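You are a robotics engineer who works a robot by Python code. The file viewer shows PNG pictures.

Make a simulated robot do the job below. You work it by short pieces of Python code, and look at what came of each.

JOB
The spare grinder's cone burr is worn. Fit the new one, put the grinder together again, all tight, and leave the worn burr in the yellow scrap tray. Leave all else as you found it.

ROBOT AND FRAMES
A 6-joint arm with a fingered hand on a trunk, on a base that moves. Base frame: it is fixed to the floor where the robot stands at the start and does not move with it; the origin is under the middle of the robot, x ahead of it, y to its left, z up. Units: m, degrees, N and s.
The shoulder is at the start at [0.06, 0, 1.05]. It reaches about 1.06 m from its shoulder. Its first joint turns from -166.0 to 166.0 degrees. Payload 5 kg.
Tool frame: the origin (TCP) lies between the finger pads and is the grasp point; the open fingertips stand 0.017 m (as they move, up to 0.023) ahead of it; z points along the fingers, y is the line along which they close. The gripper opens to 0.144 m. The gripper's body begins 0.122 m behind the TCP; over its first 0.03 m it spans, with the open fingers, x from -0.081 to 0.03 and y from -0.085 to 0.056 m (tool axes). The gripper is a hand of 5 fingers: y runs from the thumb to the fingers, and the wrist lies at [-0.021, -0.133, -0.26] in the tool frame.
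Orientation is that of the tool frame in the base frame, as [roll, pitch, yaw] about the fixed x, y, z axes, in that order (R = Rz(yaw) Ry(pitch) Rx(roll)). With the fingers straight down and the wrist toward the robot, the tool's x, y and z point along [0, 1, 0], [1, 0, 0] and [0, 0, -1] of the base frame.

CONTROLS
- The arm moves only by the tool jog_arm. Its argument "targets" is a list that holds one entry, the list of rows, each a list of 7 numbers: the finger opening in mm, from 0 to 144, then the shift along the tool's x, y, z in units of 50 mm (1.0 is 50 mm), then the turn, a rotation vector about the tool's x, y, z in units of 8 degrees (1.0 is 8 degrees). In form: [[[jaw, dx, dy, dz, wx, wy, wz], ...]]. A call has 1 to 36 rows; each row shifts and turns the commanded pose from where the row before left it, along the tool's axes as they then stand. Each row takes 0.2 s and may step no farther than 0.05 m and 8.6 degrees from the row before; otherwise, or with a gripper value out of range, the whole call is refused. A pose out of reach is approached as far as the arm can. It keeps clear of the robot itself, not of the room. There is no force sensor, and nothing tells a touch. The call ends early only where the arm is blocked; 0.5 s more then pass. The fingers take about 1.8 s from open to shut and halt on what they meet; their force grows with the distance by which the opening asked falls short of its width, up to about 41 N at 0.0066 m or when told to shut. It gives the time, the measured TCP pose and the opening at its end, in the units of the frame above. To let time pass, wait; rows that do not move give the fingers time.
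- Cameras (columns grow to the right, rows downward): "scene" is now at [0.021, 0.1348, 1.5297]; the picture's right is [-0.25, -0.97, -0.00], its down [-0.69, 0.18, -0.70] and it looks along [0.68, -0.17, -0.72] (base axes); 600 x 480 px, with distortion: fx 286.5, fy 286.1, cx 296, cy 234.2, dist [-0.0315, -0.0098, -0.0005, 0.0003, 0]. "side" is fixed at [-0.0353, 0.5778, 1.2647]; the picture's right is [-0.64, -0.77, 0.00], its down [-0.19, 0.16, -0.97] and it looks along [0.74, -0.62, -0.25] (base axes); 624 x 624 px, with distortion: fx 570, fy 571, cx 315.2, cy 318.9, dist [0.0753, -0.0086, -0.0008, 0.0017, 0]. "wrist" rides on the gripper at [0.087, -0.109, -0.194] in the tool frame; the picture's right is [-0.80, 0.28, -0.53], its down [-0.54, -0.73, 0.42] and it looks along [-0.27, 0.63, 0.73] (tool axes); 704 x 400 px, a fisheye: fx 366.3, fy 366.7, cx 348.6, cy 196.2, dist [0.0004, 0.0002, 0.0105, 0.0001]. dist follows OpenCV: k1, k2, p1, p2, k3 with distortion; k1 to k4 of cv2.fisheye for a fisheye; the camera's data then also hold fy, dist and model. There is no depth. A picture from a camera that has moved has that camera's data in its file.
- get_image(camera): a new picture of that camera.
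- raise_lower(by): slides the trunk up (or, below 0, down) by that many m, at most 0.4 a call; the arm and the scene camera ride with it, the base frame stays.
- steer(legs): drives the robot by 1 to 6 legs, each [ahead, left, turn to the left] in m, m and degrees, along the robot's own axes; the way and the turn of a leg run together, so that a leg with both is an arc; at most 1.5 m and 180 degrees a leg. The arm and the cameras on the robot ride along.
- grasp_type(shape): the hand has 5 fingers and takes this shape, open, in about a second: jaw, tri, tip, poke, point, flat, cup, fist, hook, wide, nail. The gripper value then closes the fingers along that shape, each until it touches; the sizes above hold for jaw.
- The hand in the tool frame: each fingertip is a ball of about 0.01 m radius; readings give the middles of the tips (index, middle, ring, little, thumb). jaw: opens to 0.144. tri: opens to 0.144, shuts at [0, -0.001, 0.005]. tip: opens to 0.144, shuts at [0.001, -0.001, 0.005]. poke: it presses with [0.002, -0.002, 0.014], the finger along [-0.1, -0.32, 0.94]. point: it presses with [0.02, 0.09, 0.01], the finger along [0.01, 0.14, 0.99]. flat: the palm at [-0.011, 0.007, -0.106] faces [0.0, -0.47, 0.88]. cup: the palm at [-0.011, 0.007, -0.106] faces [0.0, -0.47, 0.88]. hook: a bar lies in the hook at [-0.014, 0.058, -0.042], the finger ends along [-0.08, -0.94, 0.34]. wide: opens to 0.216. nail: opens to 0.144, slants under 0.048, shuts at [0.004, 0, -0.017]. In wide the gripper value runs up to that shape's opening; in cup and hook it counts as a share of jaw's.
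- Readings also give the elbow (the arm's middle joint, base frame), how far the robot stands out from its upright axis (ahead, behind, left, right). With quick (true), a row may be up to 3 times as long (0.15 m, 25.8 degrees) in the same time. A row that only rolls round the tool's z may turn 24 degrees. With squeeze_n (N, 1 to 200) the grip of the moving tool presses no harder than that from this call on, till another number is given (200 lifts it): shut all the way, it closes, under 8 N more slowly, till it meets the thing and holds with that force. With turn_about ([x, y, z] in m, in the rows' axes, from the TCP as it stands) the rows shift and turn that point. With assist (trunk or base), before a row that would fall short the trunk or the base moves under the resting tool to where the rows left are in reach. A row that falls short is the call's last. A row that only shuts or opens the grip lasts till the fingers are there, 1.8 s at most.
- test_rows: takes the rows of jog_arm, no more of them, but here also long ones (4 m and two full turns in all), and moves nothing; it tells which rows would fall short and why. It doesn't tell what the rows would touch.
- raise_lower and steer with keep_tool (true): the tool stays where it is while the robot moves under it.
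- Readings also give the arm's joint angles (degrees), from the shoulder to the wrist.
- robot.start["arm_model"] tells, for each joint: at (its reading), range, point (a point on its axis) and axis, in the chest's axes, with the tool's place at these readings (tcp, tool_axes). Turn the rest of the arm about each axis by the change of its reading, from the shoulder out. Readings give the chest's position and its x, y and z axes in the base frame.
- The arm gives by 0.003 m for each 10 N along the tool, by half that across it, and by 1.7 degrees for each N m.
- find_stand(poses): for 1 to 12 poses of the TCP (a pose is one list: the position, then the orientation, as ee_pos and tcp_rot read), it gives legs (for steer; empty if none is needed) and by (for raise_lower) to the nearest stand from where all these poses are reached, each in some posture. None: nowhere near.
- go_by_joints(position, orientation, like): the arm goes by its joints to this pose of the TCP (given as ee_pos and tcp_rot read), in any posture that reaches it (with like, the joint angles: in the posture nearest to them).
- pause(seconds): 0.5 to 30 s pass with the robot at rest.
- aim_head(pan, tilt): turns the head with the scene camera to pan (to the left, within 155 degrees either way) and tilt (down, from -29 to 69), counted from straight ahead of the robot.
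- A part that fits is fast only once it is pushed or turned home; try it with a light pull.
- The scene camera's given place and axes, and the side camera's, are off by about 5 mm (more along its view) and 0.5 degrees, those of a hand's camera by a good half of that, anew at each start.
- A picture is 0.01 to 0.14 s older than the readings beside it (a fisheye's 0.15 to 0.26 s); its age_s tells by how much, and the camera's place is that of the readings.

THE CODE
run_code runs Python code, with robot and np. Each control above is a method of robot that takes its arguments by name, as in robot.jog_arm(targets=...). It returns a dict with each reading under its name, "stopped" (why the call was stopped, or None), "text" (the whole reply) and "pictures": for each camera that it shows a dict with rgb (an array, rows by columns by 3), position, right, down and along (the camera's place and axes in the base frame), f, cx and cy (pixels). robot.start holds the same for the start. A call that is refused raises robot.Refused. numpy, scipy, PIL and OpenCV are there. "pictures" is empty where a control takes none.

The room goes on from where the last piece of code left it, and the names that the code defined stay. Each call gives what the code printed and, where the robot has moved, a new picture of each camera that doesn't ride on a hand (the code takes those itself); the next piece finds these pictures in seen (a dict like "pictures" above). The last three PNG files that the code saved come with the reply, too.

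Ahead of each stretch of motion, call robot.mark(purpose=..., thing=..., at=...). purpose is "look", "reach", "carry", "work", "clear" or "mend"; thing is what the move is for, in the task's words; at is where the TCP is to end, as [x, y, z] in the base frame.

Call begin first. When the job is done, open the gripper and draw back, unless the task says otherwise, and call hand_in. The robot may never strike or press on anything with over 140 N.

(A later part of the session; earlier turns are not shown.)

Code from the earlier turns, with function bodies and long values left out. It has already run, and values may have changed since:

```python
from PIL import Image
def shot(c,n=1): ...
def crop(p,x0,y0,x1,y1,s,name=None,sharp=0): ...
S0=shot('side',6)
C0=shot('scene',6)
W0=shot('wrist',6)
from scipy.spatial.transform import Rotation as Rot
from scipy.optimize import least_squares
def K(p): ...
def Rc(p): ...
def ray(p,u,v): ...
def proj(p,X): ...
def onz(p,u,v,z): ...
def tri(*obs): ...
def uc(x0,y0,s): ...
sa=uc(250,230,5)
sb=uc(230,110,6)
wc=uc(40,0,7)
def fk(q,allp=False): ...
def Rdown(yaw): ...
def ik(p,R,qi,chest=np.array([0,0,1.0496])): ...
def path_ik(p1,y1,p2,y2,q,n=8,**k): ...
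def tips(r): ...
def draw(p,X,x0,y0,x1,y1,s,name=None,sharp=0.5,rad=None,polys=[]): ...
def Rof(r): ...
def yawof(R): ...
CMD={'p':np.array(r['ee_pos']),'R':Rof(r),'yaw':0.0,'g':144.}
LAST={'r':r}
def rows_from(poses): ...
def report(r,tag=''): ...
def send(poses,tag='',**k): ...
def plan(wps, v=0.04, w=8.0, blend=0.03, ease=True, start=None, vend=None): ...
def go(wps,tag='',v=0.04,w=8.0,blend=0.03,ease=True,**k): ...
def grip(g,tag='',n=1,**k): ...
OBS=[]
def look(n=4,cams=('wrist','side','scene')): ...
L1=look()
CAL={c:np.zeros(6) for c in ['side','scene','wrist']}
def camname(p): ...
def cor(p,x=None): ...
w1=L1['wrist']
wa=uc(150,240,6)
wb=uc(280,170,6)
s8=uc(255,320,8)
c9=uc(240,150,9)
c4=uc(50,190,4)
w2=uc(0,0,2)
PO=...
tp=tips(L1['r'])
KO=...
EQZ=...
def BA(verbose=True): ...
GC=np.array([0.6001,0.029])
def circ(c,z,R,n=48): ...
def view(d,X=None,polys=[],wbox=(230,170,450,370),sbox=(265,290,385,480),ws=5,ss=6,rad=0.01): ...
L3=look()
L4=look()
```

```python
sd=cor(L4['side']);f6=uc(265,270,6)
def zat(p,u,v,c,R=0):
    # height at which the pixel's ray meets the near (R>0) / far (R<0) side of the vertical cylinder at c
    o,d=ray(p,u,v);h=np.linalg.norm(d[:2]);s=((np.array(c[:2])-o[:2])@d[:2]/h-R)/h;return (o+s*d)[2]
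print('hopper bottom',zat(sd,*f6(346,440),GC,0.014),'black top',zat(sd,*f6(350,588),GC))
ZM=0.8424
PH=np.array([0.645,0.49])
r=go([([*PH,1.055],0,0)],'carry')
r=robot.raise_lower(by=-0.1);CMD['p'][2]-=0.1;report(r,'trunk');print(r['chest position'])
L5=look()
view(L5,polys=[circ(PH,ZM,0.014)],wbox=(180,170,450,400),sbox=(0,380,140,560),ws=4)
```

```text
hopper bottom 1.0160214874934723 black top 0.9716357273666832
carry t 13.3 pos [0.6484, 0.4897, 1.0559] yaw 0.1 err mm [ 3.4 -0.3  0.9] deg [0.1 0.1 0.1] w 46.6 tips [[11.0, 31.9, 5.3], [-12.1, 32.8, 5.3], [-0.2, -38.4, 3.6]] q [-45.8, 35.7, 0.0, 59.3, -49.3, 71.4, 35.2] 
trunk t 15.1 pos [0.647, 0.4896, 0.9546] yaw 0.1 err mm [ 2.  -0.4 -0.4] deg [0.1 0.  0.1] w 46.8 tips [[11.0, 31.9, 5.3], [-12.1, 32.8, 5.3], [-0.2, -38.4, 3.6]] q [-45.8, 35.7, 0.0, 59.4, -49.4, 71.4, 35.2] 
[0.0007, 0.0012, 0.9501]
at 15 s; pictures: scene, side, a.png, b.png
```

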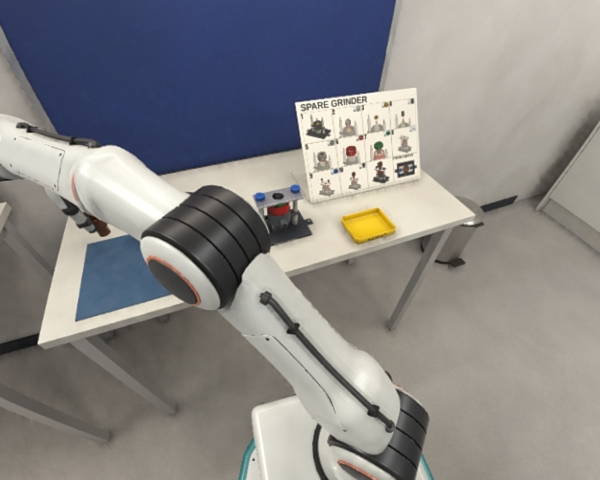

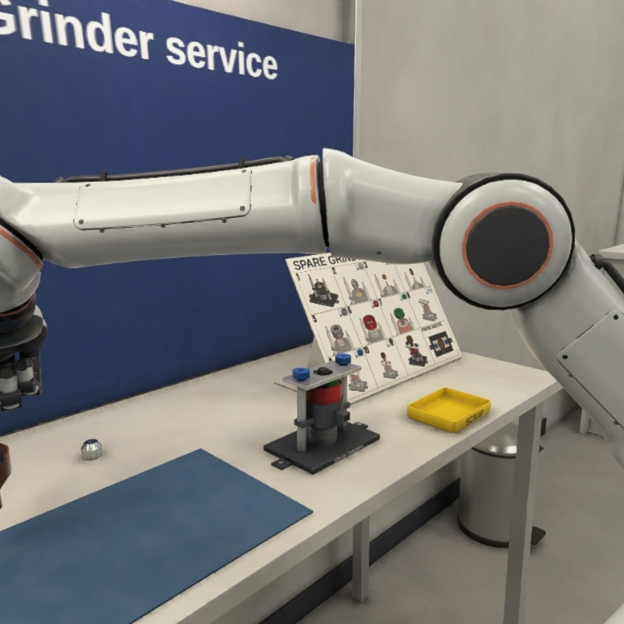

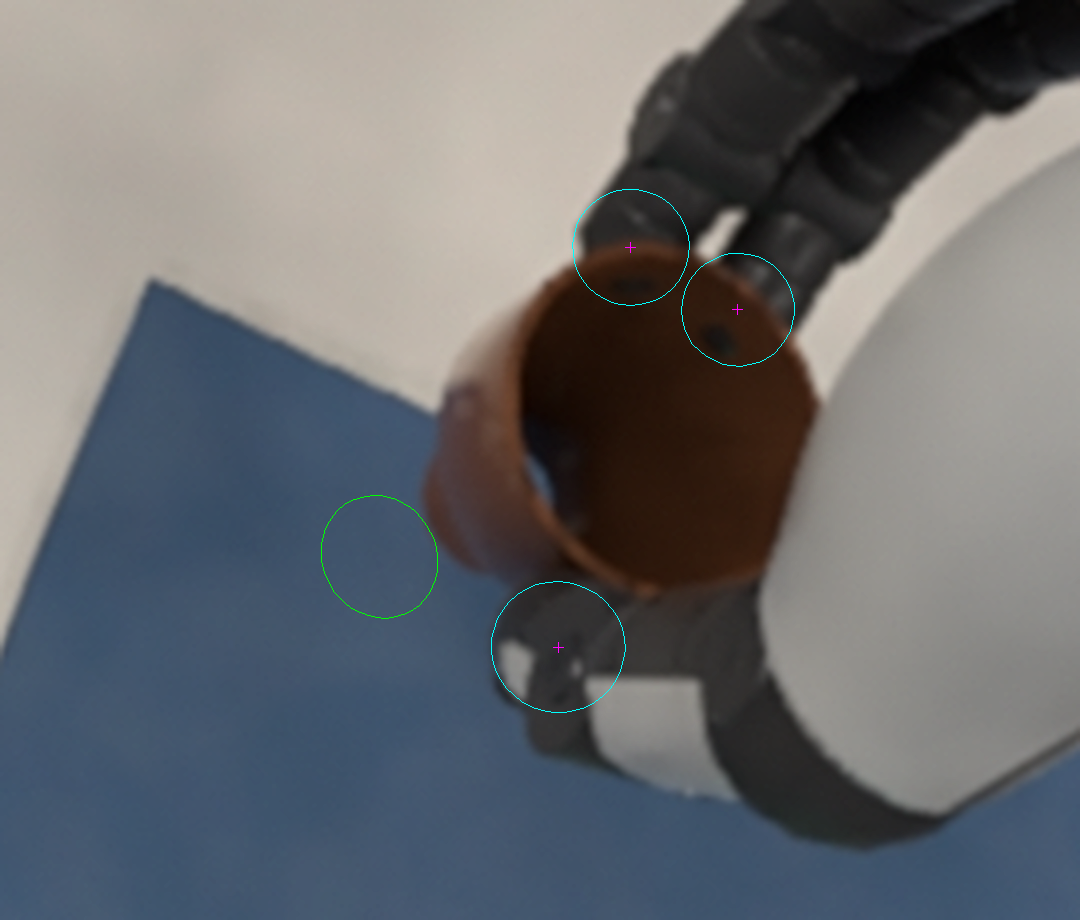

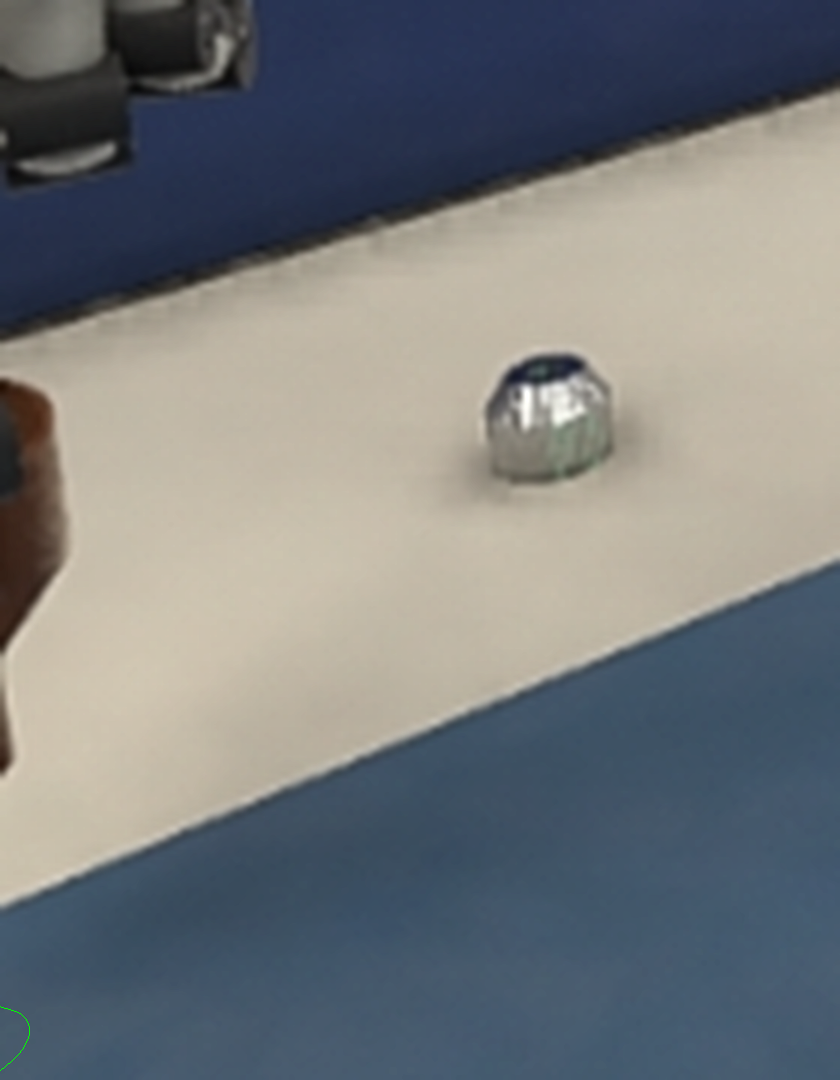

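```python
for i in range(3):
    rr=robot.get_image(camera='wrist');p=rr['pictures']['wrist']
    print({k:v for k,v in rr.items() if k not in('pictures','text')} if i==0 else '')
    if 'ee_pos' in rr: print(rr['ee_pos'],Rof(rr).T@(p['position']-np.array(rr['ee_pos'])))
    print(p['position'])
for d in OBS:
    print(d['r']['ee_pos'],Rof(d['r']).T@(d['wrist']['position']-np.array(d['r']['ee_pos'])), (Rc(d['wrist'])@Rof(d['r']))[2], fk(np.array(d['r']['joint angles']))[0]+d['r']['chest position'],d['r']['robot x, y, heading'],d['r']['chest position'])
```

```text
{'stopped': None, 'taken': ''}
[0.5389 0.576  1.1498]

[0.5389 0.576  1.1498]

[0.5389 0.576  1.1498]
[0.6018, 0.0333, 1.0744] [ 0.0874 -0.1091 -0.1917] [-0.2697  0.6262  0.7315] [0.6009 0.0342 1.0735] [-0.0016, 0.0006, -0.2] [0.0002, 0.0006, 1.0493]
[0.6005, 0.0285, 1.019] [ 0.0872 -0.1091 -0.1918] [-0.2694  0.6272  0.7308] [0.5991 0.0293 1.0187] [-0.0016, 0.0006, -0.2] [0.0002, 0.0005, 1.0493]
[0.6017, 0.0294, 1.0251] [ 0.0858 -0.1088 -0.1938] [-0.2697  0.6263  0.7315] [0.6002 0.0291 1.0258] [-0.0016, 0.0006, -0.2] [0.0002, 0.0005, 1.0493]
[0.6011, 0.0276, 1.0757] [ 0.0897 -0.1091 -0.1923] [-0.2694  0.6272  0.7308] [0.6005 0.0293 1.0755] [-0.0016, 0.0006, -0.2] [0.0002, 0.0005, 1.0493]
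[0.647, 0.4896, 0.9546] [ 0.0869 -0.1079 -0.195 ] [-0.2696  0.6246  0.7329] [0.6472 0.4892 0.9572] [-0.0016, 0.0006, -0.2] [0.0007, 0.0012, 0.9501]
at 15 s; pictures: none, as the robot has not moved
```

```python
MR=np.mean([Rc(d['wrist'])@Rof(d['r']) for d in OBS],0);U,_,V=np.linalg.svd(MR);MR=U@V
MP=np.array([0.087,-0.109,-0.194])
def wfrom(p,cp,cR):
    q=dict(p);q['given']=p['position'];q['position']=cp+cR@MP;q['right'],q['down'],q['along']=MR@cR.T;return q
def look(n=4,cams=('wrist','side','scene')):
    d={c:shot(c,n) for c in cams};d['r']=LAST['r'];d['cmd']={k:np.copy(v) for k,v in CMD.items()}
    if 'wrist' in d: d['wrist']=wfrom(d['wrist'],CMD['p'],CMD['R'])
    d['tips']=CMD['p']+np.array(d['r']['fingertips'])@CMD['R'].T
    OBS.append(d);return d
def view(d,X=None,polys=[],wbox=(200,170,420,370),sbox=(265,290,385,480),ws=5,ss=6,rad=0.01,na='a.png',nb='b.png'):
    if X is None: X=d['tips'][[0,1,4]]
    if wbox: draw(cor(d['wrist']),X,*wbox,ws,na,rad=rad,polys=polys)
    if sbox: draw(cor(d['side']),X,*sbox,ss,nb,rad=rad,polys=polys)
r=go([([*PH,0.915],0,0),([*PH,0.901],0,0)],'set',v=0.012)
robot.mark(purpose='clear',thing='hopper',at=[*PH,0.96])
r=grip(76,'open')
L6=look()
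view(L6,polys=[circ(PH,ZM,0.014),circ(PH,ZM+0.067,0.028)],sbox=None)
```

```text
set t 16.7 pos [0.649, 0.4902, 0.9029] yaw 0.1 err mm [4.  0.2 1.9] deg [0.2 0.  0.1] w 47.1 tips [[11.0, 31.9, 5.3], [-12.1, 32.8, 5.3], [0.4, -37.8, 3.6]] q [-45.7, 36.4, 0.0, 65.4, -49.2, 64.2, 41.6] 
open t 18.4 pos [0.6488, 0.4906, 0.9008] yaw 0.1 err mm [ 3.8  0.6 -0.2] deg [0.1 0.1 0.1] w 75.6 tips [[12.8, 48.4, 6.2], [-12.1, 47.9, 6.2], [-0.1, -48.2, 3.9]] q [-45.8, 36.5, 0.0, 65.7, -49.2, 64.0, 41.8]
at 18 s; pictures: scene, side, a.png
```

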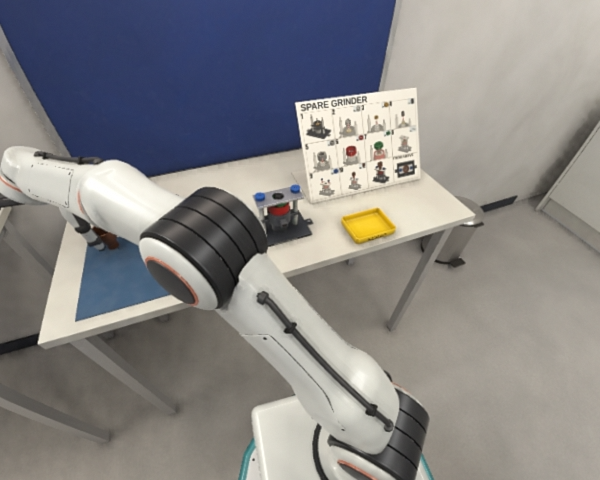

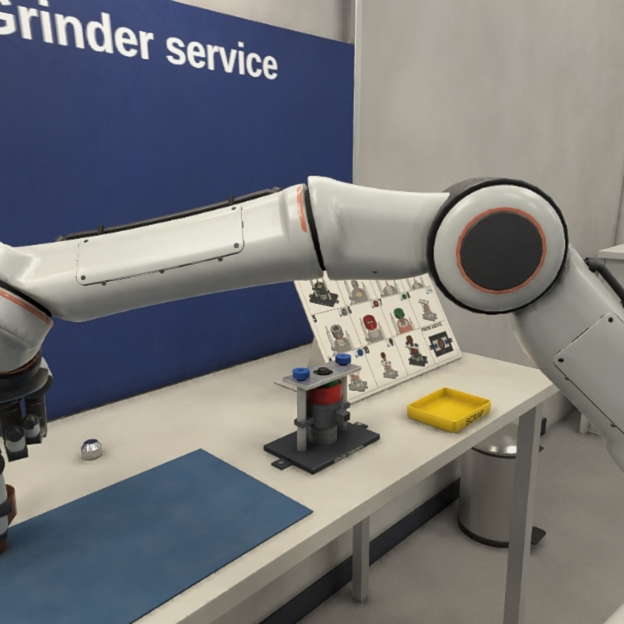

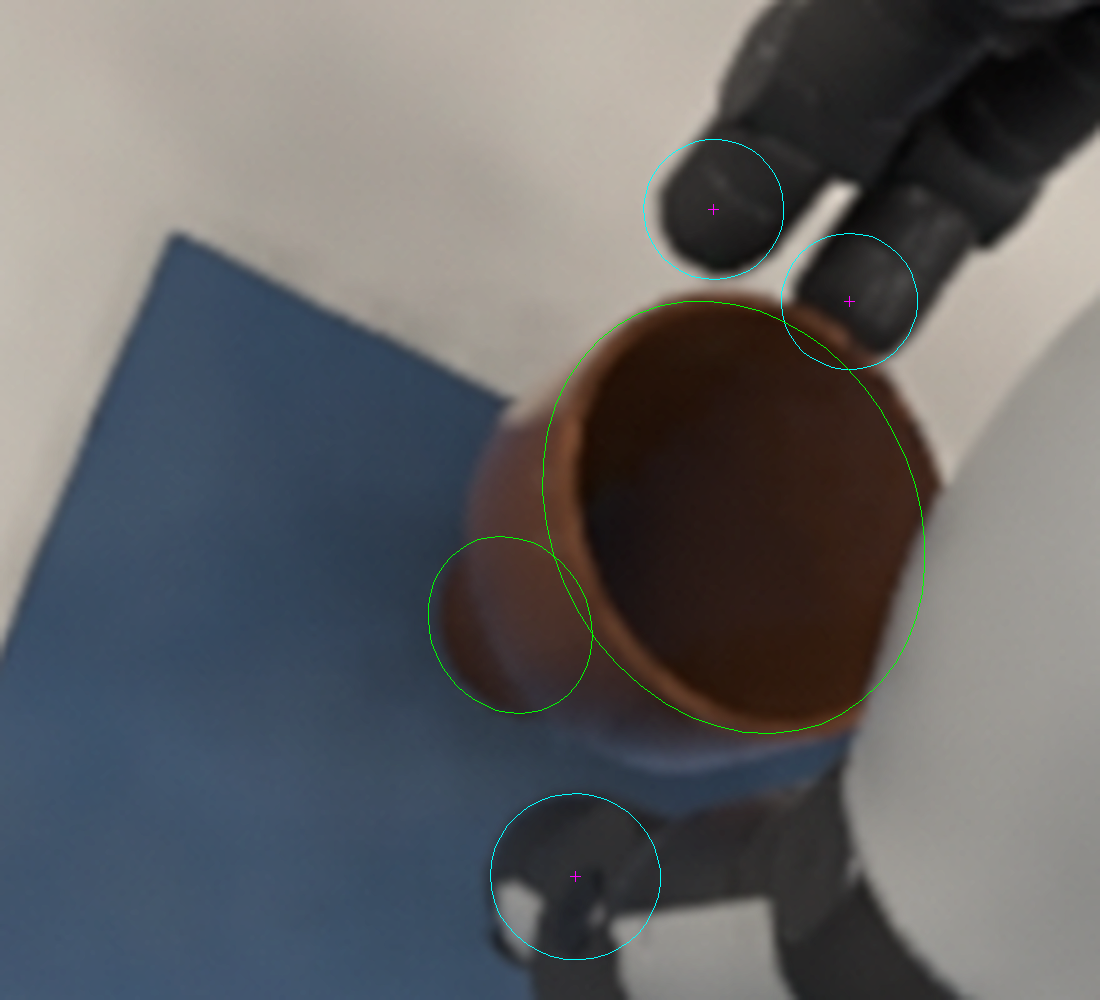

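```python
chest=np.array([0,0,0.95])
NL=np.array([0.5954,0.0764]);NR=np.array([0.6049,-0.0187])
qs=np.array(LAST['r']['joint angles'])
for P_ in [[*NL,0.982],[*NR,0.982],[*GC,0.94]]:
  q,e=path_ik(CMD['p'],0,P_,0,qs,chest=chest)
  for sg in [1,-1]:
    qq=q.copy()
    for y in range(0,200,10):
        qq,e=ik(np.array(P_),Rdown(sg*y),qq,chest=chest)
        if y in(0,90,110,130,150) or e>1e-3: print(sg*y,qq.round(0),round(e,4))
        if e>1e-3: break
robot.mark(purpose='reach',thing='left blue nut',at=[*NL,0.982])
poses,y=plan([([*PH,0.975],0,76),([0.61,0.3,1.04],-45,50),([*NL,1.04],-110,40),([*NL,1.012],-110,40)])
print(robot.test_rows(targets=[rows_from(poses)])['text'] if len(poses)<=36 else len(poses))
```

```text
0 [ -8.  -6.   0. 111. -19.  45.   0.] 0.0
90 [   6.   18.    0.   81.    5.  103. -133.] 0.0
110 [   4.   26.    0.   71.   -8.  122. -156.] 0.0
130 [  -0.   29.    0.   66.  -20.  132. -172.] 0.0284
0 [ -8.  -6.   0. 111. -19.  45.   0.] 0.0
-90 [-22.  18.   0.  82. -73. 116.  75.] 0.0
-110 [-20.  25.   0.  72. -80. 136.  77.] 0.0
-130 [-18.  32.   0.  61. -93. 161.  71.] 0.0
-140 [-16.  33.   0.  61. -91. 164.  78.] 0.0119
0 [  6.  -5.   0. 110.  -6.  45. -20.] 0.0
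90 [  15.   23.    0.   75.   -2.  113. -144.] 0.0
110 [  13.   31.    0.   64.  -17.  133. -169.] 0.0
120 [  10.   30.    0.   65.  -20.  132. -172.] 0.0292
0 [  6.  -5.   0. 110.  -6.  45. -20.] 0.0
-90 [-12.  14.   0.  87. -70. 107.  72.] 0.0
-110 [-11.  22.   0.  76. -76. 126.  76.] 0.0
-130 [ -9.  30.   0.  65. -86. 148.  75.] 0.0
-150 [ -6.  33.   0.  60. -91. 164.  77.] 0.0134
0 [ -1.  -5.   0. 115. -11.  38.  -8.] 0.0
90 [  11.   21.    0.   83.    5.  102. -139.] 0.0
110 [   8.   28.    0.   73.   -9.  120. -160.] 0.0
120 [   7.   32.    0.   68.  -17.  129. -172.] 0.0015
0 [ -1.  -5.   0. 115. -11.  38.  -8.] 0.0
-90 [-17.  17.   0.  90. -68. 105.  80.] 0.0
-110 [-16.  24.   0.  79. -72. 123.  84.] 0.0
-130 [-13.  31.   0.  69. -77. 141.  86.] 0.0
-150 [-10.  37.   0.  60. -87. 163.  84.] 0.0
-160 [ -8.  37.   0.  60. -83. 164.  92.] 0.0082
every row is in reach
fingertips at the last pose, as now bent (base frame): [[0.594, 0.027, 1.006], [0.57, 0.035, 1.006], [0.568, 0.098, 1.091], [0.553, 0.105, 1.101], [0.615, 0.122, 1.008]]
at 18 s; pictures: scene, side
```

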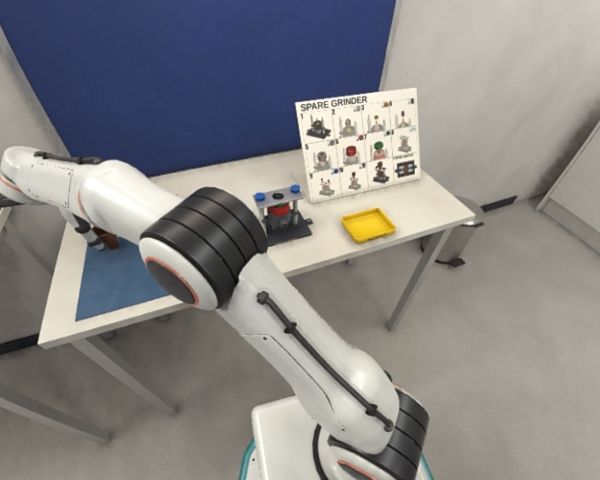

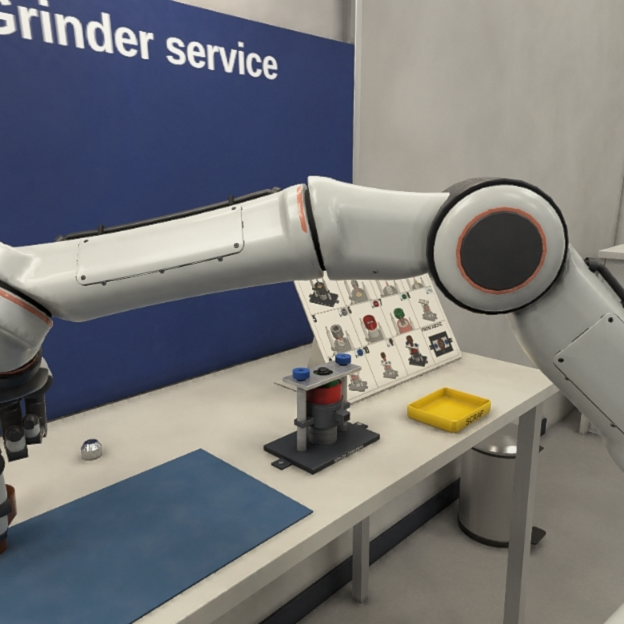

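```python
r=go([([*PH,0.975],0,76),([0.61,0.3,1.04],-45,50),([*NL,1.04],-100,38),([*NL,1.008],-100,38)],'toNL')
L7=look()
view(L7,polys=[circ(NL,0.9797,0.012),circ(NR,0.9797,0.012),circ(GC,0.9647,0.0155)],sbox=(265,310,385,420),ss=9)
```

```text
toNL t 22.2 pos [0.5985, 0.075, 1.0085] yaw -99.9 err mm [ 3.1 -1.4  0.5] deg [ 0.1 -0.2  0.1] w 36.9 tips [[11.5, 29.0, 6.7], [-11.7, 30.6, 5.3], [-0.3, -29.7, 3.8]] q [-21.3, 21.3, 0.0, 73.5, -79.6, 130.8, 71.2]
at 22 s; pictures: scene, side, a.png, b.png
```

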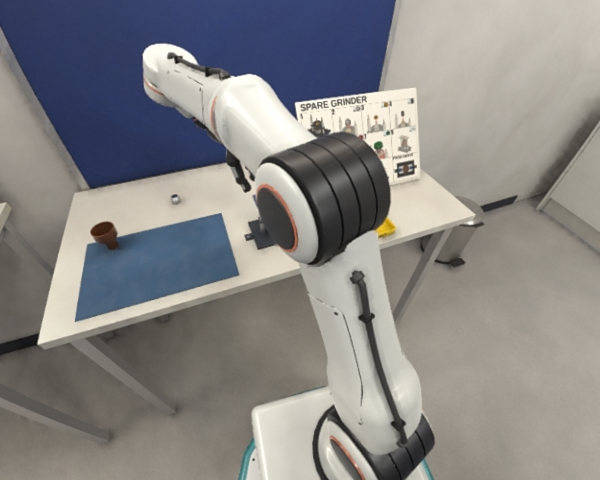

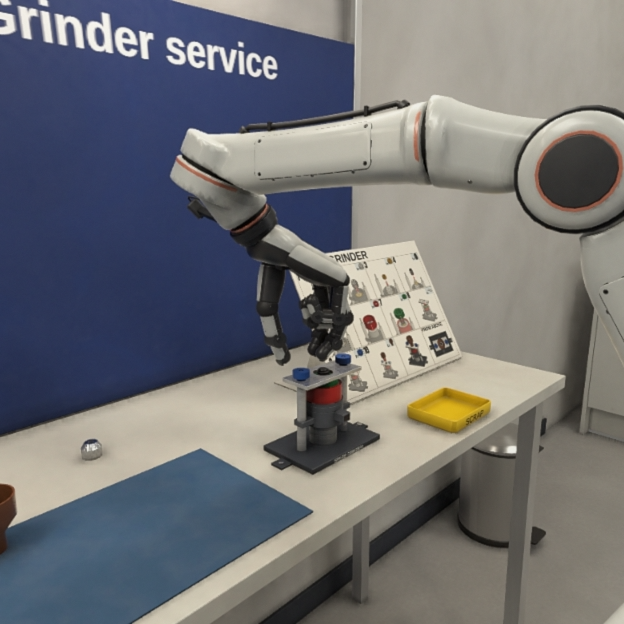

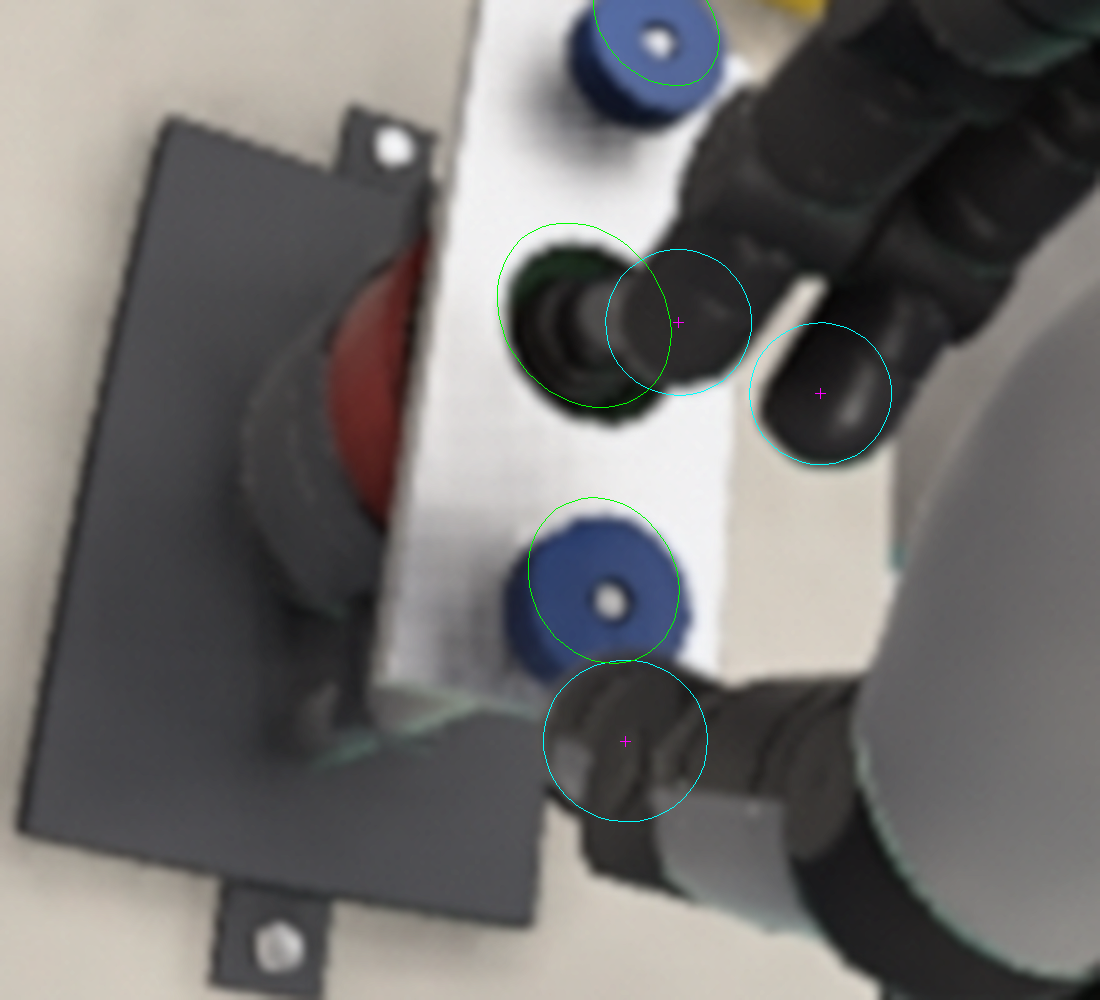

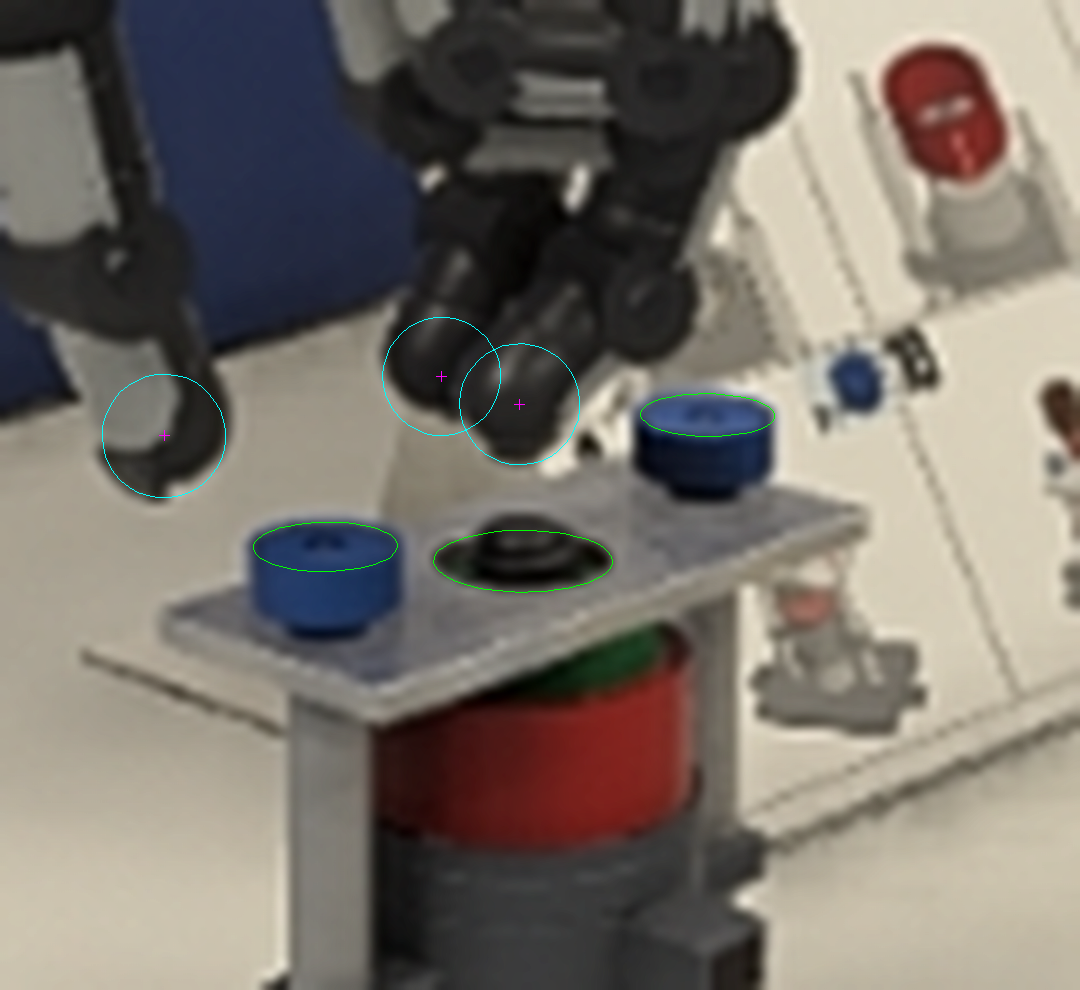

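```python
w7=L7['wrist'];f5=uc(200,170,5);s9=uc(265,310,9)
for n,uv in dict(nutL=(611,599),nutR=(660,40),boltR=(393,146),boltL=(279,946),baseBL=(17,830),baseFL=(535,925),plBL=(378,683)).items(): PO[n].append((w7,*f5(*uv)))
PO['baseBR']=[(w7,*f5(168,116)),(W0,*wc(880,720))];EQZ.append(('baseBR','baseFR'))
w4=L4['wrist'];f4=uc(180,170,4)
PO['hole']=[(w7,*f5(597,334)),(w4,*f4(392,548)),(L7['side'],*s9(522,561))];EQZ.append(('hole','plFL'))
for n,uv in dict(nutL=(214,445),baseBL=(65,338),baseFR=(438,872),plBL=(182,328),plFL=(90,550)).items(): PO[n].append((w4,*f4(*uv)))
del PO['plFR'];EQZ=[e for e in EQZ if 'plFR' not in e]
KT=[(w7,L7['tips'][0],*f5(681,316),0.8),(w7,L7['tips'][1],*f5(826,401),0.8),(L6['wrist'],L6['tips'][0],*f5(722,207),0.8),(L6['wrist'],L6['tips'][1],*f5(856,298),0.8)]
KS=[(L7['side'],L7['tips'][0],*s9(440,360),1.),(L7['side'],L7['tips'][1],*s9(522,402),1.),(L7['side'],L7['tips'][4],*s9(166,428),1.)]
KO=KT+KS+[(p,X,u,v,2.0) for p,X,u,v,s in KO]
def BA(verbose=True,show=None):
    names=list(PO);X0=np.array([tri(*[(cor(p),u,v) for p,u,v in PO[n]])[0] for n in names])
    cams=['side','scene','wrist'];wp=[]
    for o in list(PO.values()):
        for p,u,v in o:
            if camname(p)=='wrist' and not any(p is q for q in wp): wp.append(p)
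    sg=np.array([np.r_[[np.radians(0.05)]*3,[0.0005]*3] if 'given' in p else np.r_[[np.radians(0.12)]*3,[0.002]*3] for p in wp])
    def f(x,det=False):
        C=dict(zip(cams,x[:18].reshape(3,6)));E=x[18:18+6*len(wp)].reshape(-1,6);X=dict(zip(names,x[18+6*len(wp):].reshape(-1,3)));res=[];cache={}
        def cp(p):
            if id(p) not in cache:
                e=C[camname(p)].copy()
                for i,q in enumerate(wp):
                    if q is p: e+=E[i]
                cache[id(p)]=cor(p,e)
            return cache[id(p)]
        for n in names:
            rr=[(proj(cp(p),X[n])[0]-[u,v]) for p,u,v in PO[n]]
            if det and (show is None or n in show): print(n,X[n],np.round(rr,1).tolist())
            res+=[a/0.4 for a in rr]
        kk=[]
        for p,Xk,u,v,s in KO:
            rr=proj(cor(p,C[camname(p)]),Xk)[0]-[u,v];res.append(rr/s);kk.append((camname(p)[:2],rr.round(1).tolist()))
        if det:
            print(kk)
            for p,e in zip(wp,E): print('pic off mm',(Rc(p).T@e[3:]*1000).round(1),np.degrees(e[:3]).round(2),'given' in p)
        for a,b in EQZ: res.append([(X[a][2]-X[b][2])/0.0002])
        res.append(((X['nutL']+X['nutR'])/2-X['hole'])[:2]/0.0005)
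        for c in cams:
            k=0.6 if c=='wrist' else 1.2
            res.append(C[c]/np.r_[[np.radians(0.4*k)]*3,0.004*k,0.004*k,0.007*k])
        res.append((E/sg).ravel())
        return np.concatenate(res)
    s=least_squares(f,np.r_[np.concatenate([CAL[c] for c in cams]),np.zeros(6*len(wp)),X0.ravel()],loss='soft_l1',x_scale=0.01)
    for c,x in zip(cams,s.x[:18].reshape(3,6)): CAL[c]=x;print(c,np.degrees(x[:3]).round(2),(x[3:]*1000).round(1))
    f(s.x,verbose)
    cov=np.linalg.inv(s.jac.T@s.jac);print('sd first pt mm',np.sqrt(np.diag(cov))[18+6*len(wp):][:3]*1000)
    return dict(zip(names,s.x[18+6*len(wp):].reshape(-1,3)))
XP=BA()
NL,NR,GC=XP['nutL'][:2],XP['nutR'][:2],XP['hole'][:2]
view(L7,polys=[circ(NL,XP['nutL'][2],0.0125),circ(NR,XP['nutL'][2],0.0125),circ(GC,XP['hole'][2],0.0155)],sbox=(265,310,385,420),ss=9,rad=0.009)
```

```text
side [ 0.32  0.16 -0.1 ] [ 2.1 -6.4 -3.7]
scene [ 0.34 -0.34  0.27] [ 2.3  2.3 -3.8]
wrist [ 0.07 -0.06 -0.01] [-0.3 -0.7  3.3]
nutL [0.5942 0.0786 0.9788] [[-0.1, 0.4], [-0.2, -0.4], [0.4, -0.1], [-0.0, 0.2], [-0.1, 0.1], [0.0, 0.2]]
nutR [ 0.604  -0.0163  0.9788] [[-0.3, 0.0], [-0.0, -0.1], [-0.2, -0.0], [0.2, -0.2]]
hop [0.5988 0.0313 1.0252] [[0.1, -0.2], [0.4, 0.1], [-0.2, 0.2], [0.0, -0.2]]
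baseFL [0.5369 0.1037 0.8485] [[0.0, -0.1], [0.1, 0.3], [-0.5, -0.1], [0.3, 0.4], [-0.9, 0.2]]
baseFR [ 0.5539 -0.053   0.8485] [[0.0, 0.2], [0.0, 0.3], [0.2, 0.6], [-0.3, -0.1], [0.1, -0.3]]
baseBL [0.6443 0.1154 0.8484] [[-0.2, -0.1], [-0.1, -0.5], [0.3, 0.0], [0.2, 0.1], [-0.1, 0.0]]
boltL [0.5882 0.1223 0.8463] [[0.3, -0.1], [-0.3, -0.0], [0.3, -0.2], [0.2, 0.3], [-0.1, 0.8]]
boltR [ 0.6079 -0.0602  0.8463] [[0.1, 0.3], [-0.0, -0.1], [0.2, -0.1], [0.0, 0.1]]
plFL [0.566  0.0896 0.9637] [[0.7, -0.2], [-0.5, 0.6], [-0.1, 0.2], [-0.4, -0.0], [0.6, -0.3]]
plBL [0.6192 0.0951 0.9636] [[-0.5, 0.2], [0.1, -0.1], [-0.0, -0.3], [1.1, -1.7], [-0.3, -0.1]]
burr [0.8023 0.3253 0.8653] [[0.0, 0.0], [-0.0, 0.1], [0.0, -0.0]]
matBR [0.7113 0.1894 0.8414] [[-0.1, 0.0], [0.2, 0.2], [0.0, 0.0]]
matFR [0.4646 0.1625 0.8414] [[0.0, -0.1], [0.5, -0.0], [-0.2, -0.1]]
baseBR [ 0.6601 -0.0417  0.8484] [[0.2, -0.1], [-0.1, -0.5]]
hole [0.5988 0.0313 0.9637] [[-1.1, -0.2], [-0.2, 0.5], [-0.1, -0.0]]
[('wr', [0.7, 1.0]), ('wr', [-0.1, -1.7]), ('wr', [-0.5, 0.3]), ('wr', [-0.4, 0.5]), ('si', [0.6, 0.8]), ('si', [0.1, -0.8]), ('si', [0.2, -0.2]), ('wr', [1.0, 0.0]), ('wr', [1.4, -0.2]), ('si', [0.7, -0.6]), ('si', [0.8, -1.1]), ('si', [0.1, -1.0]), ('sc', [1.0, -0.6])]
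pic off mm [-0.3  0.9  0.3] [-0.1  -0.01 -0.01] False
pic off mm [-0.4  1.8 -0.8] [ 0.05 -0.01  0.02] False
pic off mm [ 0.1 -0.4  0.3] [-0.   -0.   -0.01] True
pic off mm [-0.3  0.2 -2. ] [-0.03  0.03  0.02] False
sd first pt mm [0.6717 0.8114 0.8657]
at 22 s; pictures: a.png, b.png
```

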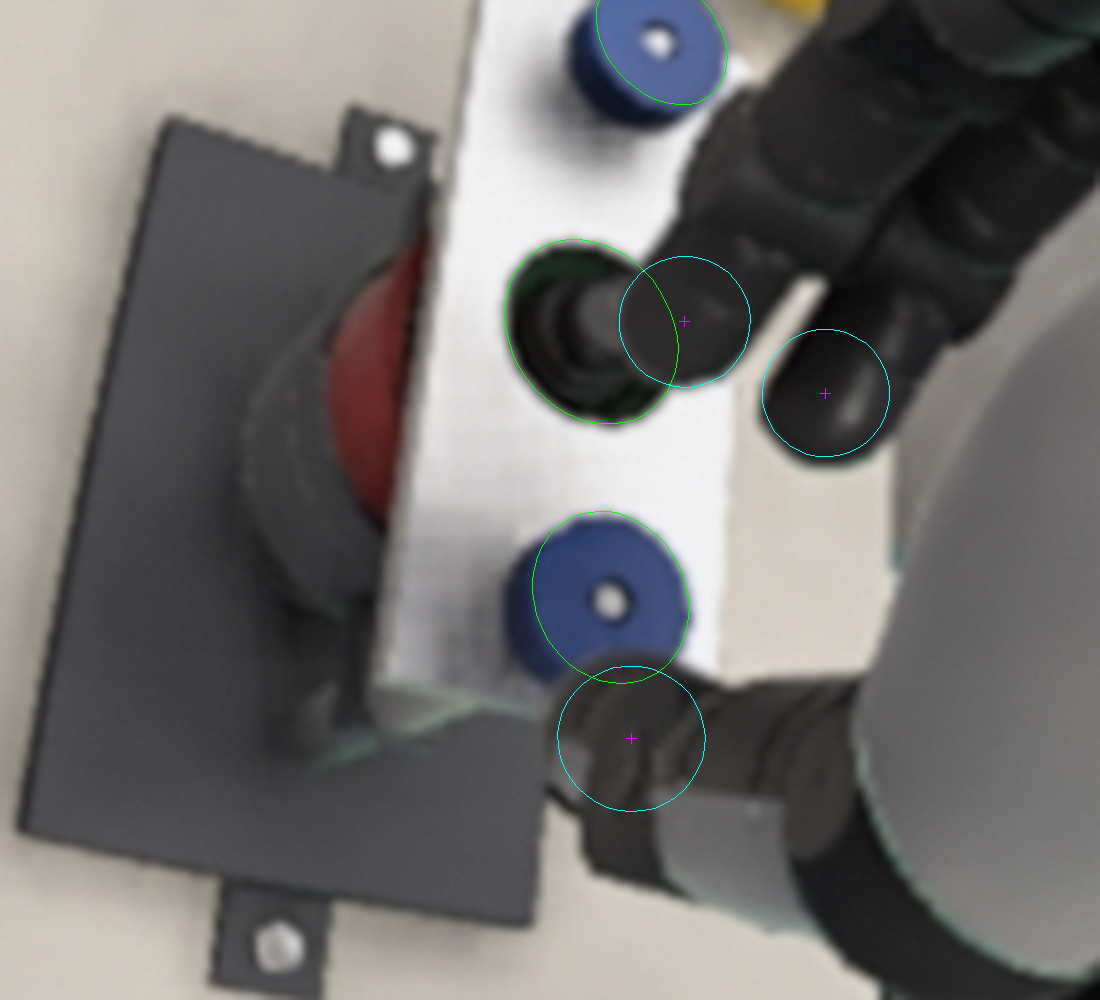

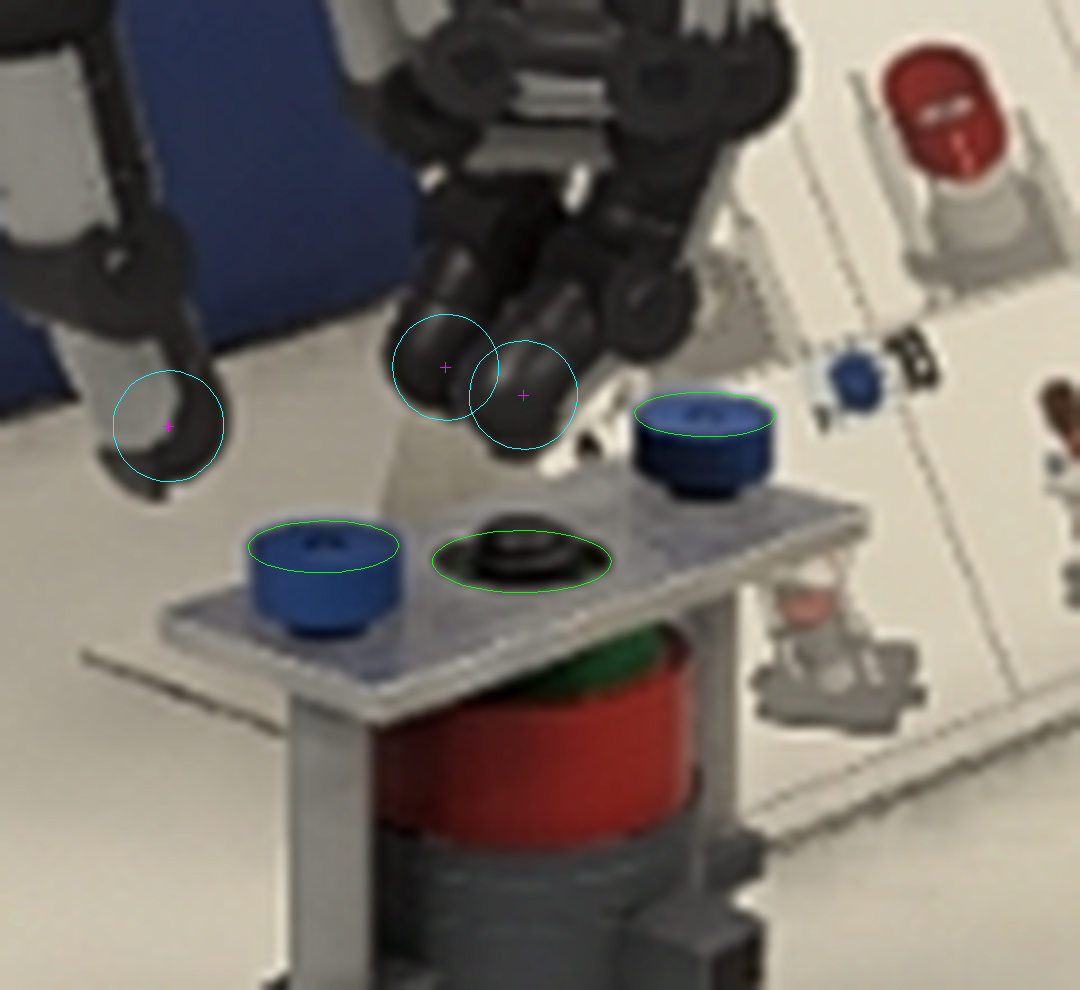

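```python
def roll_poses(y1,step=12.,g=None,y0=None,p=None,ease=True):
    y0=CMD['yaw'] if y0 is None else y0;g=CMD['g'] if g is None else g;p=CMD['p'] if p is None else p
    L=abs(y1-y0)/step
    if ease and L>2.5:
        n=int(np.ceil(L+1));sp=np.ones(n);sp[0]=sp[-1]=0.5
    else: n=max(1,int(np.ceil(L-1e-9)));sp=np.ones(n)
    return [(np.array(p,float),Rdown(y0+(y1-y0)*s),g) for s in np.cumsum(sp)/sp.sum()]
def rows_from(poses):
    p,R=CMD['p'].copy(),CMD['R'].copy();rows=[]
    for (pn,Rn,g) in poses:
        d=R.T@(pn-p)/0.05; w=np.degrees(Rot.from_matrix(R.T@Rn).as_rotvec())/8
        d[abs(d)<1e-9]=0;w[abs(w)<1e-9]=0
        rows.append([float(g),*map(float,d),*map(float,w)]);p,R=pn,Rn
    return rows
def roll(y1,tag='roll',step=12.,g=None,**k):
    poses=roll_poses(y1,step,g);CMD['yaw']=y1;return send(poses,tag,**k)
ZN=0.9805
r=go([([*NL,0.995],-100,36),([*NL,ZN],-100,34)],'down',v=0.012)
r=grip(0,'close',squeeze_n=22)
L8=look()
robot.mark(purpose='work',thing='left blue nut',at=[*NL,ZN])
r=roll(0)
L9=look()
view(L8,polys=[circ(NL,XP['nutL'][2],0.0125)],sbox=None,rad=0.009,na='c.png')
view(L9,polys=[circ(NL,XP['nutL'][2],0.0125),circ(NR,XP['nutL'][2],0.0125),circ(GC,XP['hole'][2],0.0155)],sbox=(265,310,385,420),ss=9,rad=0.009)
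```

```text
down t 23.1 pos [0.5966, 0.0802, 0.9819] yaw -100.1 err mm [2.4 1.6 1.4] deg [-0.2 -0.1 -0.1] w 34.4 tips [[12.6, 26.7, 6.4], [-13.2, 27.1, 4.9], [0.6, -27.6, 3.5]] q [-21.7, 21.5, 0.0, 77.0, -76.3, 126.2, 76.4] 
close t 24.6 pos [0.5966, 0.0802, 0.982] yaw -99.9 err mm [2.4 1.6 1.5] deg [-0.5 -0.1  0.1] w 15.1 tips [[12.3, 17.1, 5.9], [-12.9, 17.4, 4.8], [-0.4, -19.2, 4.3]] q [-21.8, 21.5, 0.0, 77.0, -76.5, 126.2, 76.4] 
roll t 27.2 pos [0.5954, 0.0782, 0.9829] yaw 0.3 err mm [ 1.2 -0.4  2.4] deg [0.  0.  0.3] w 14.2 tips [[11.7, 16.1, 6.1], [-13.6, 15.5, 4.7], [1.0, -20.3, 3.9]] q [-7.8, -6.4, 0.0, 110.7, -19.1, 45.7, -0.2]
at 27 s; pictures: scene, side, c.png, a.png, b.png
```

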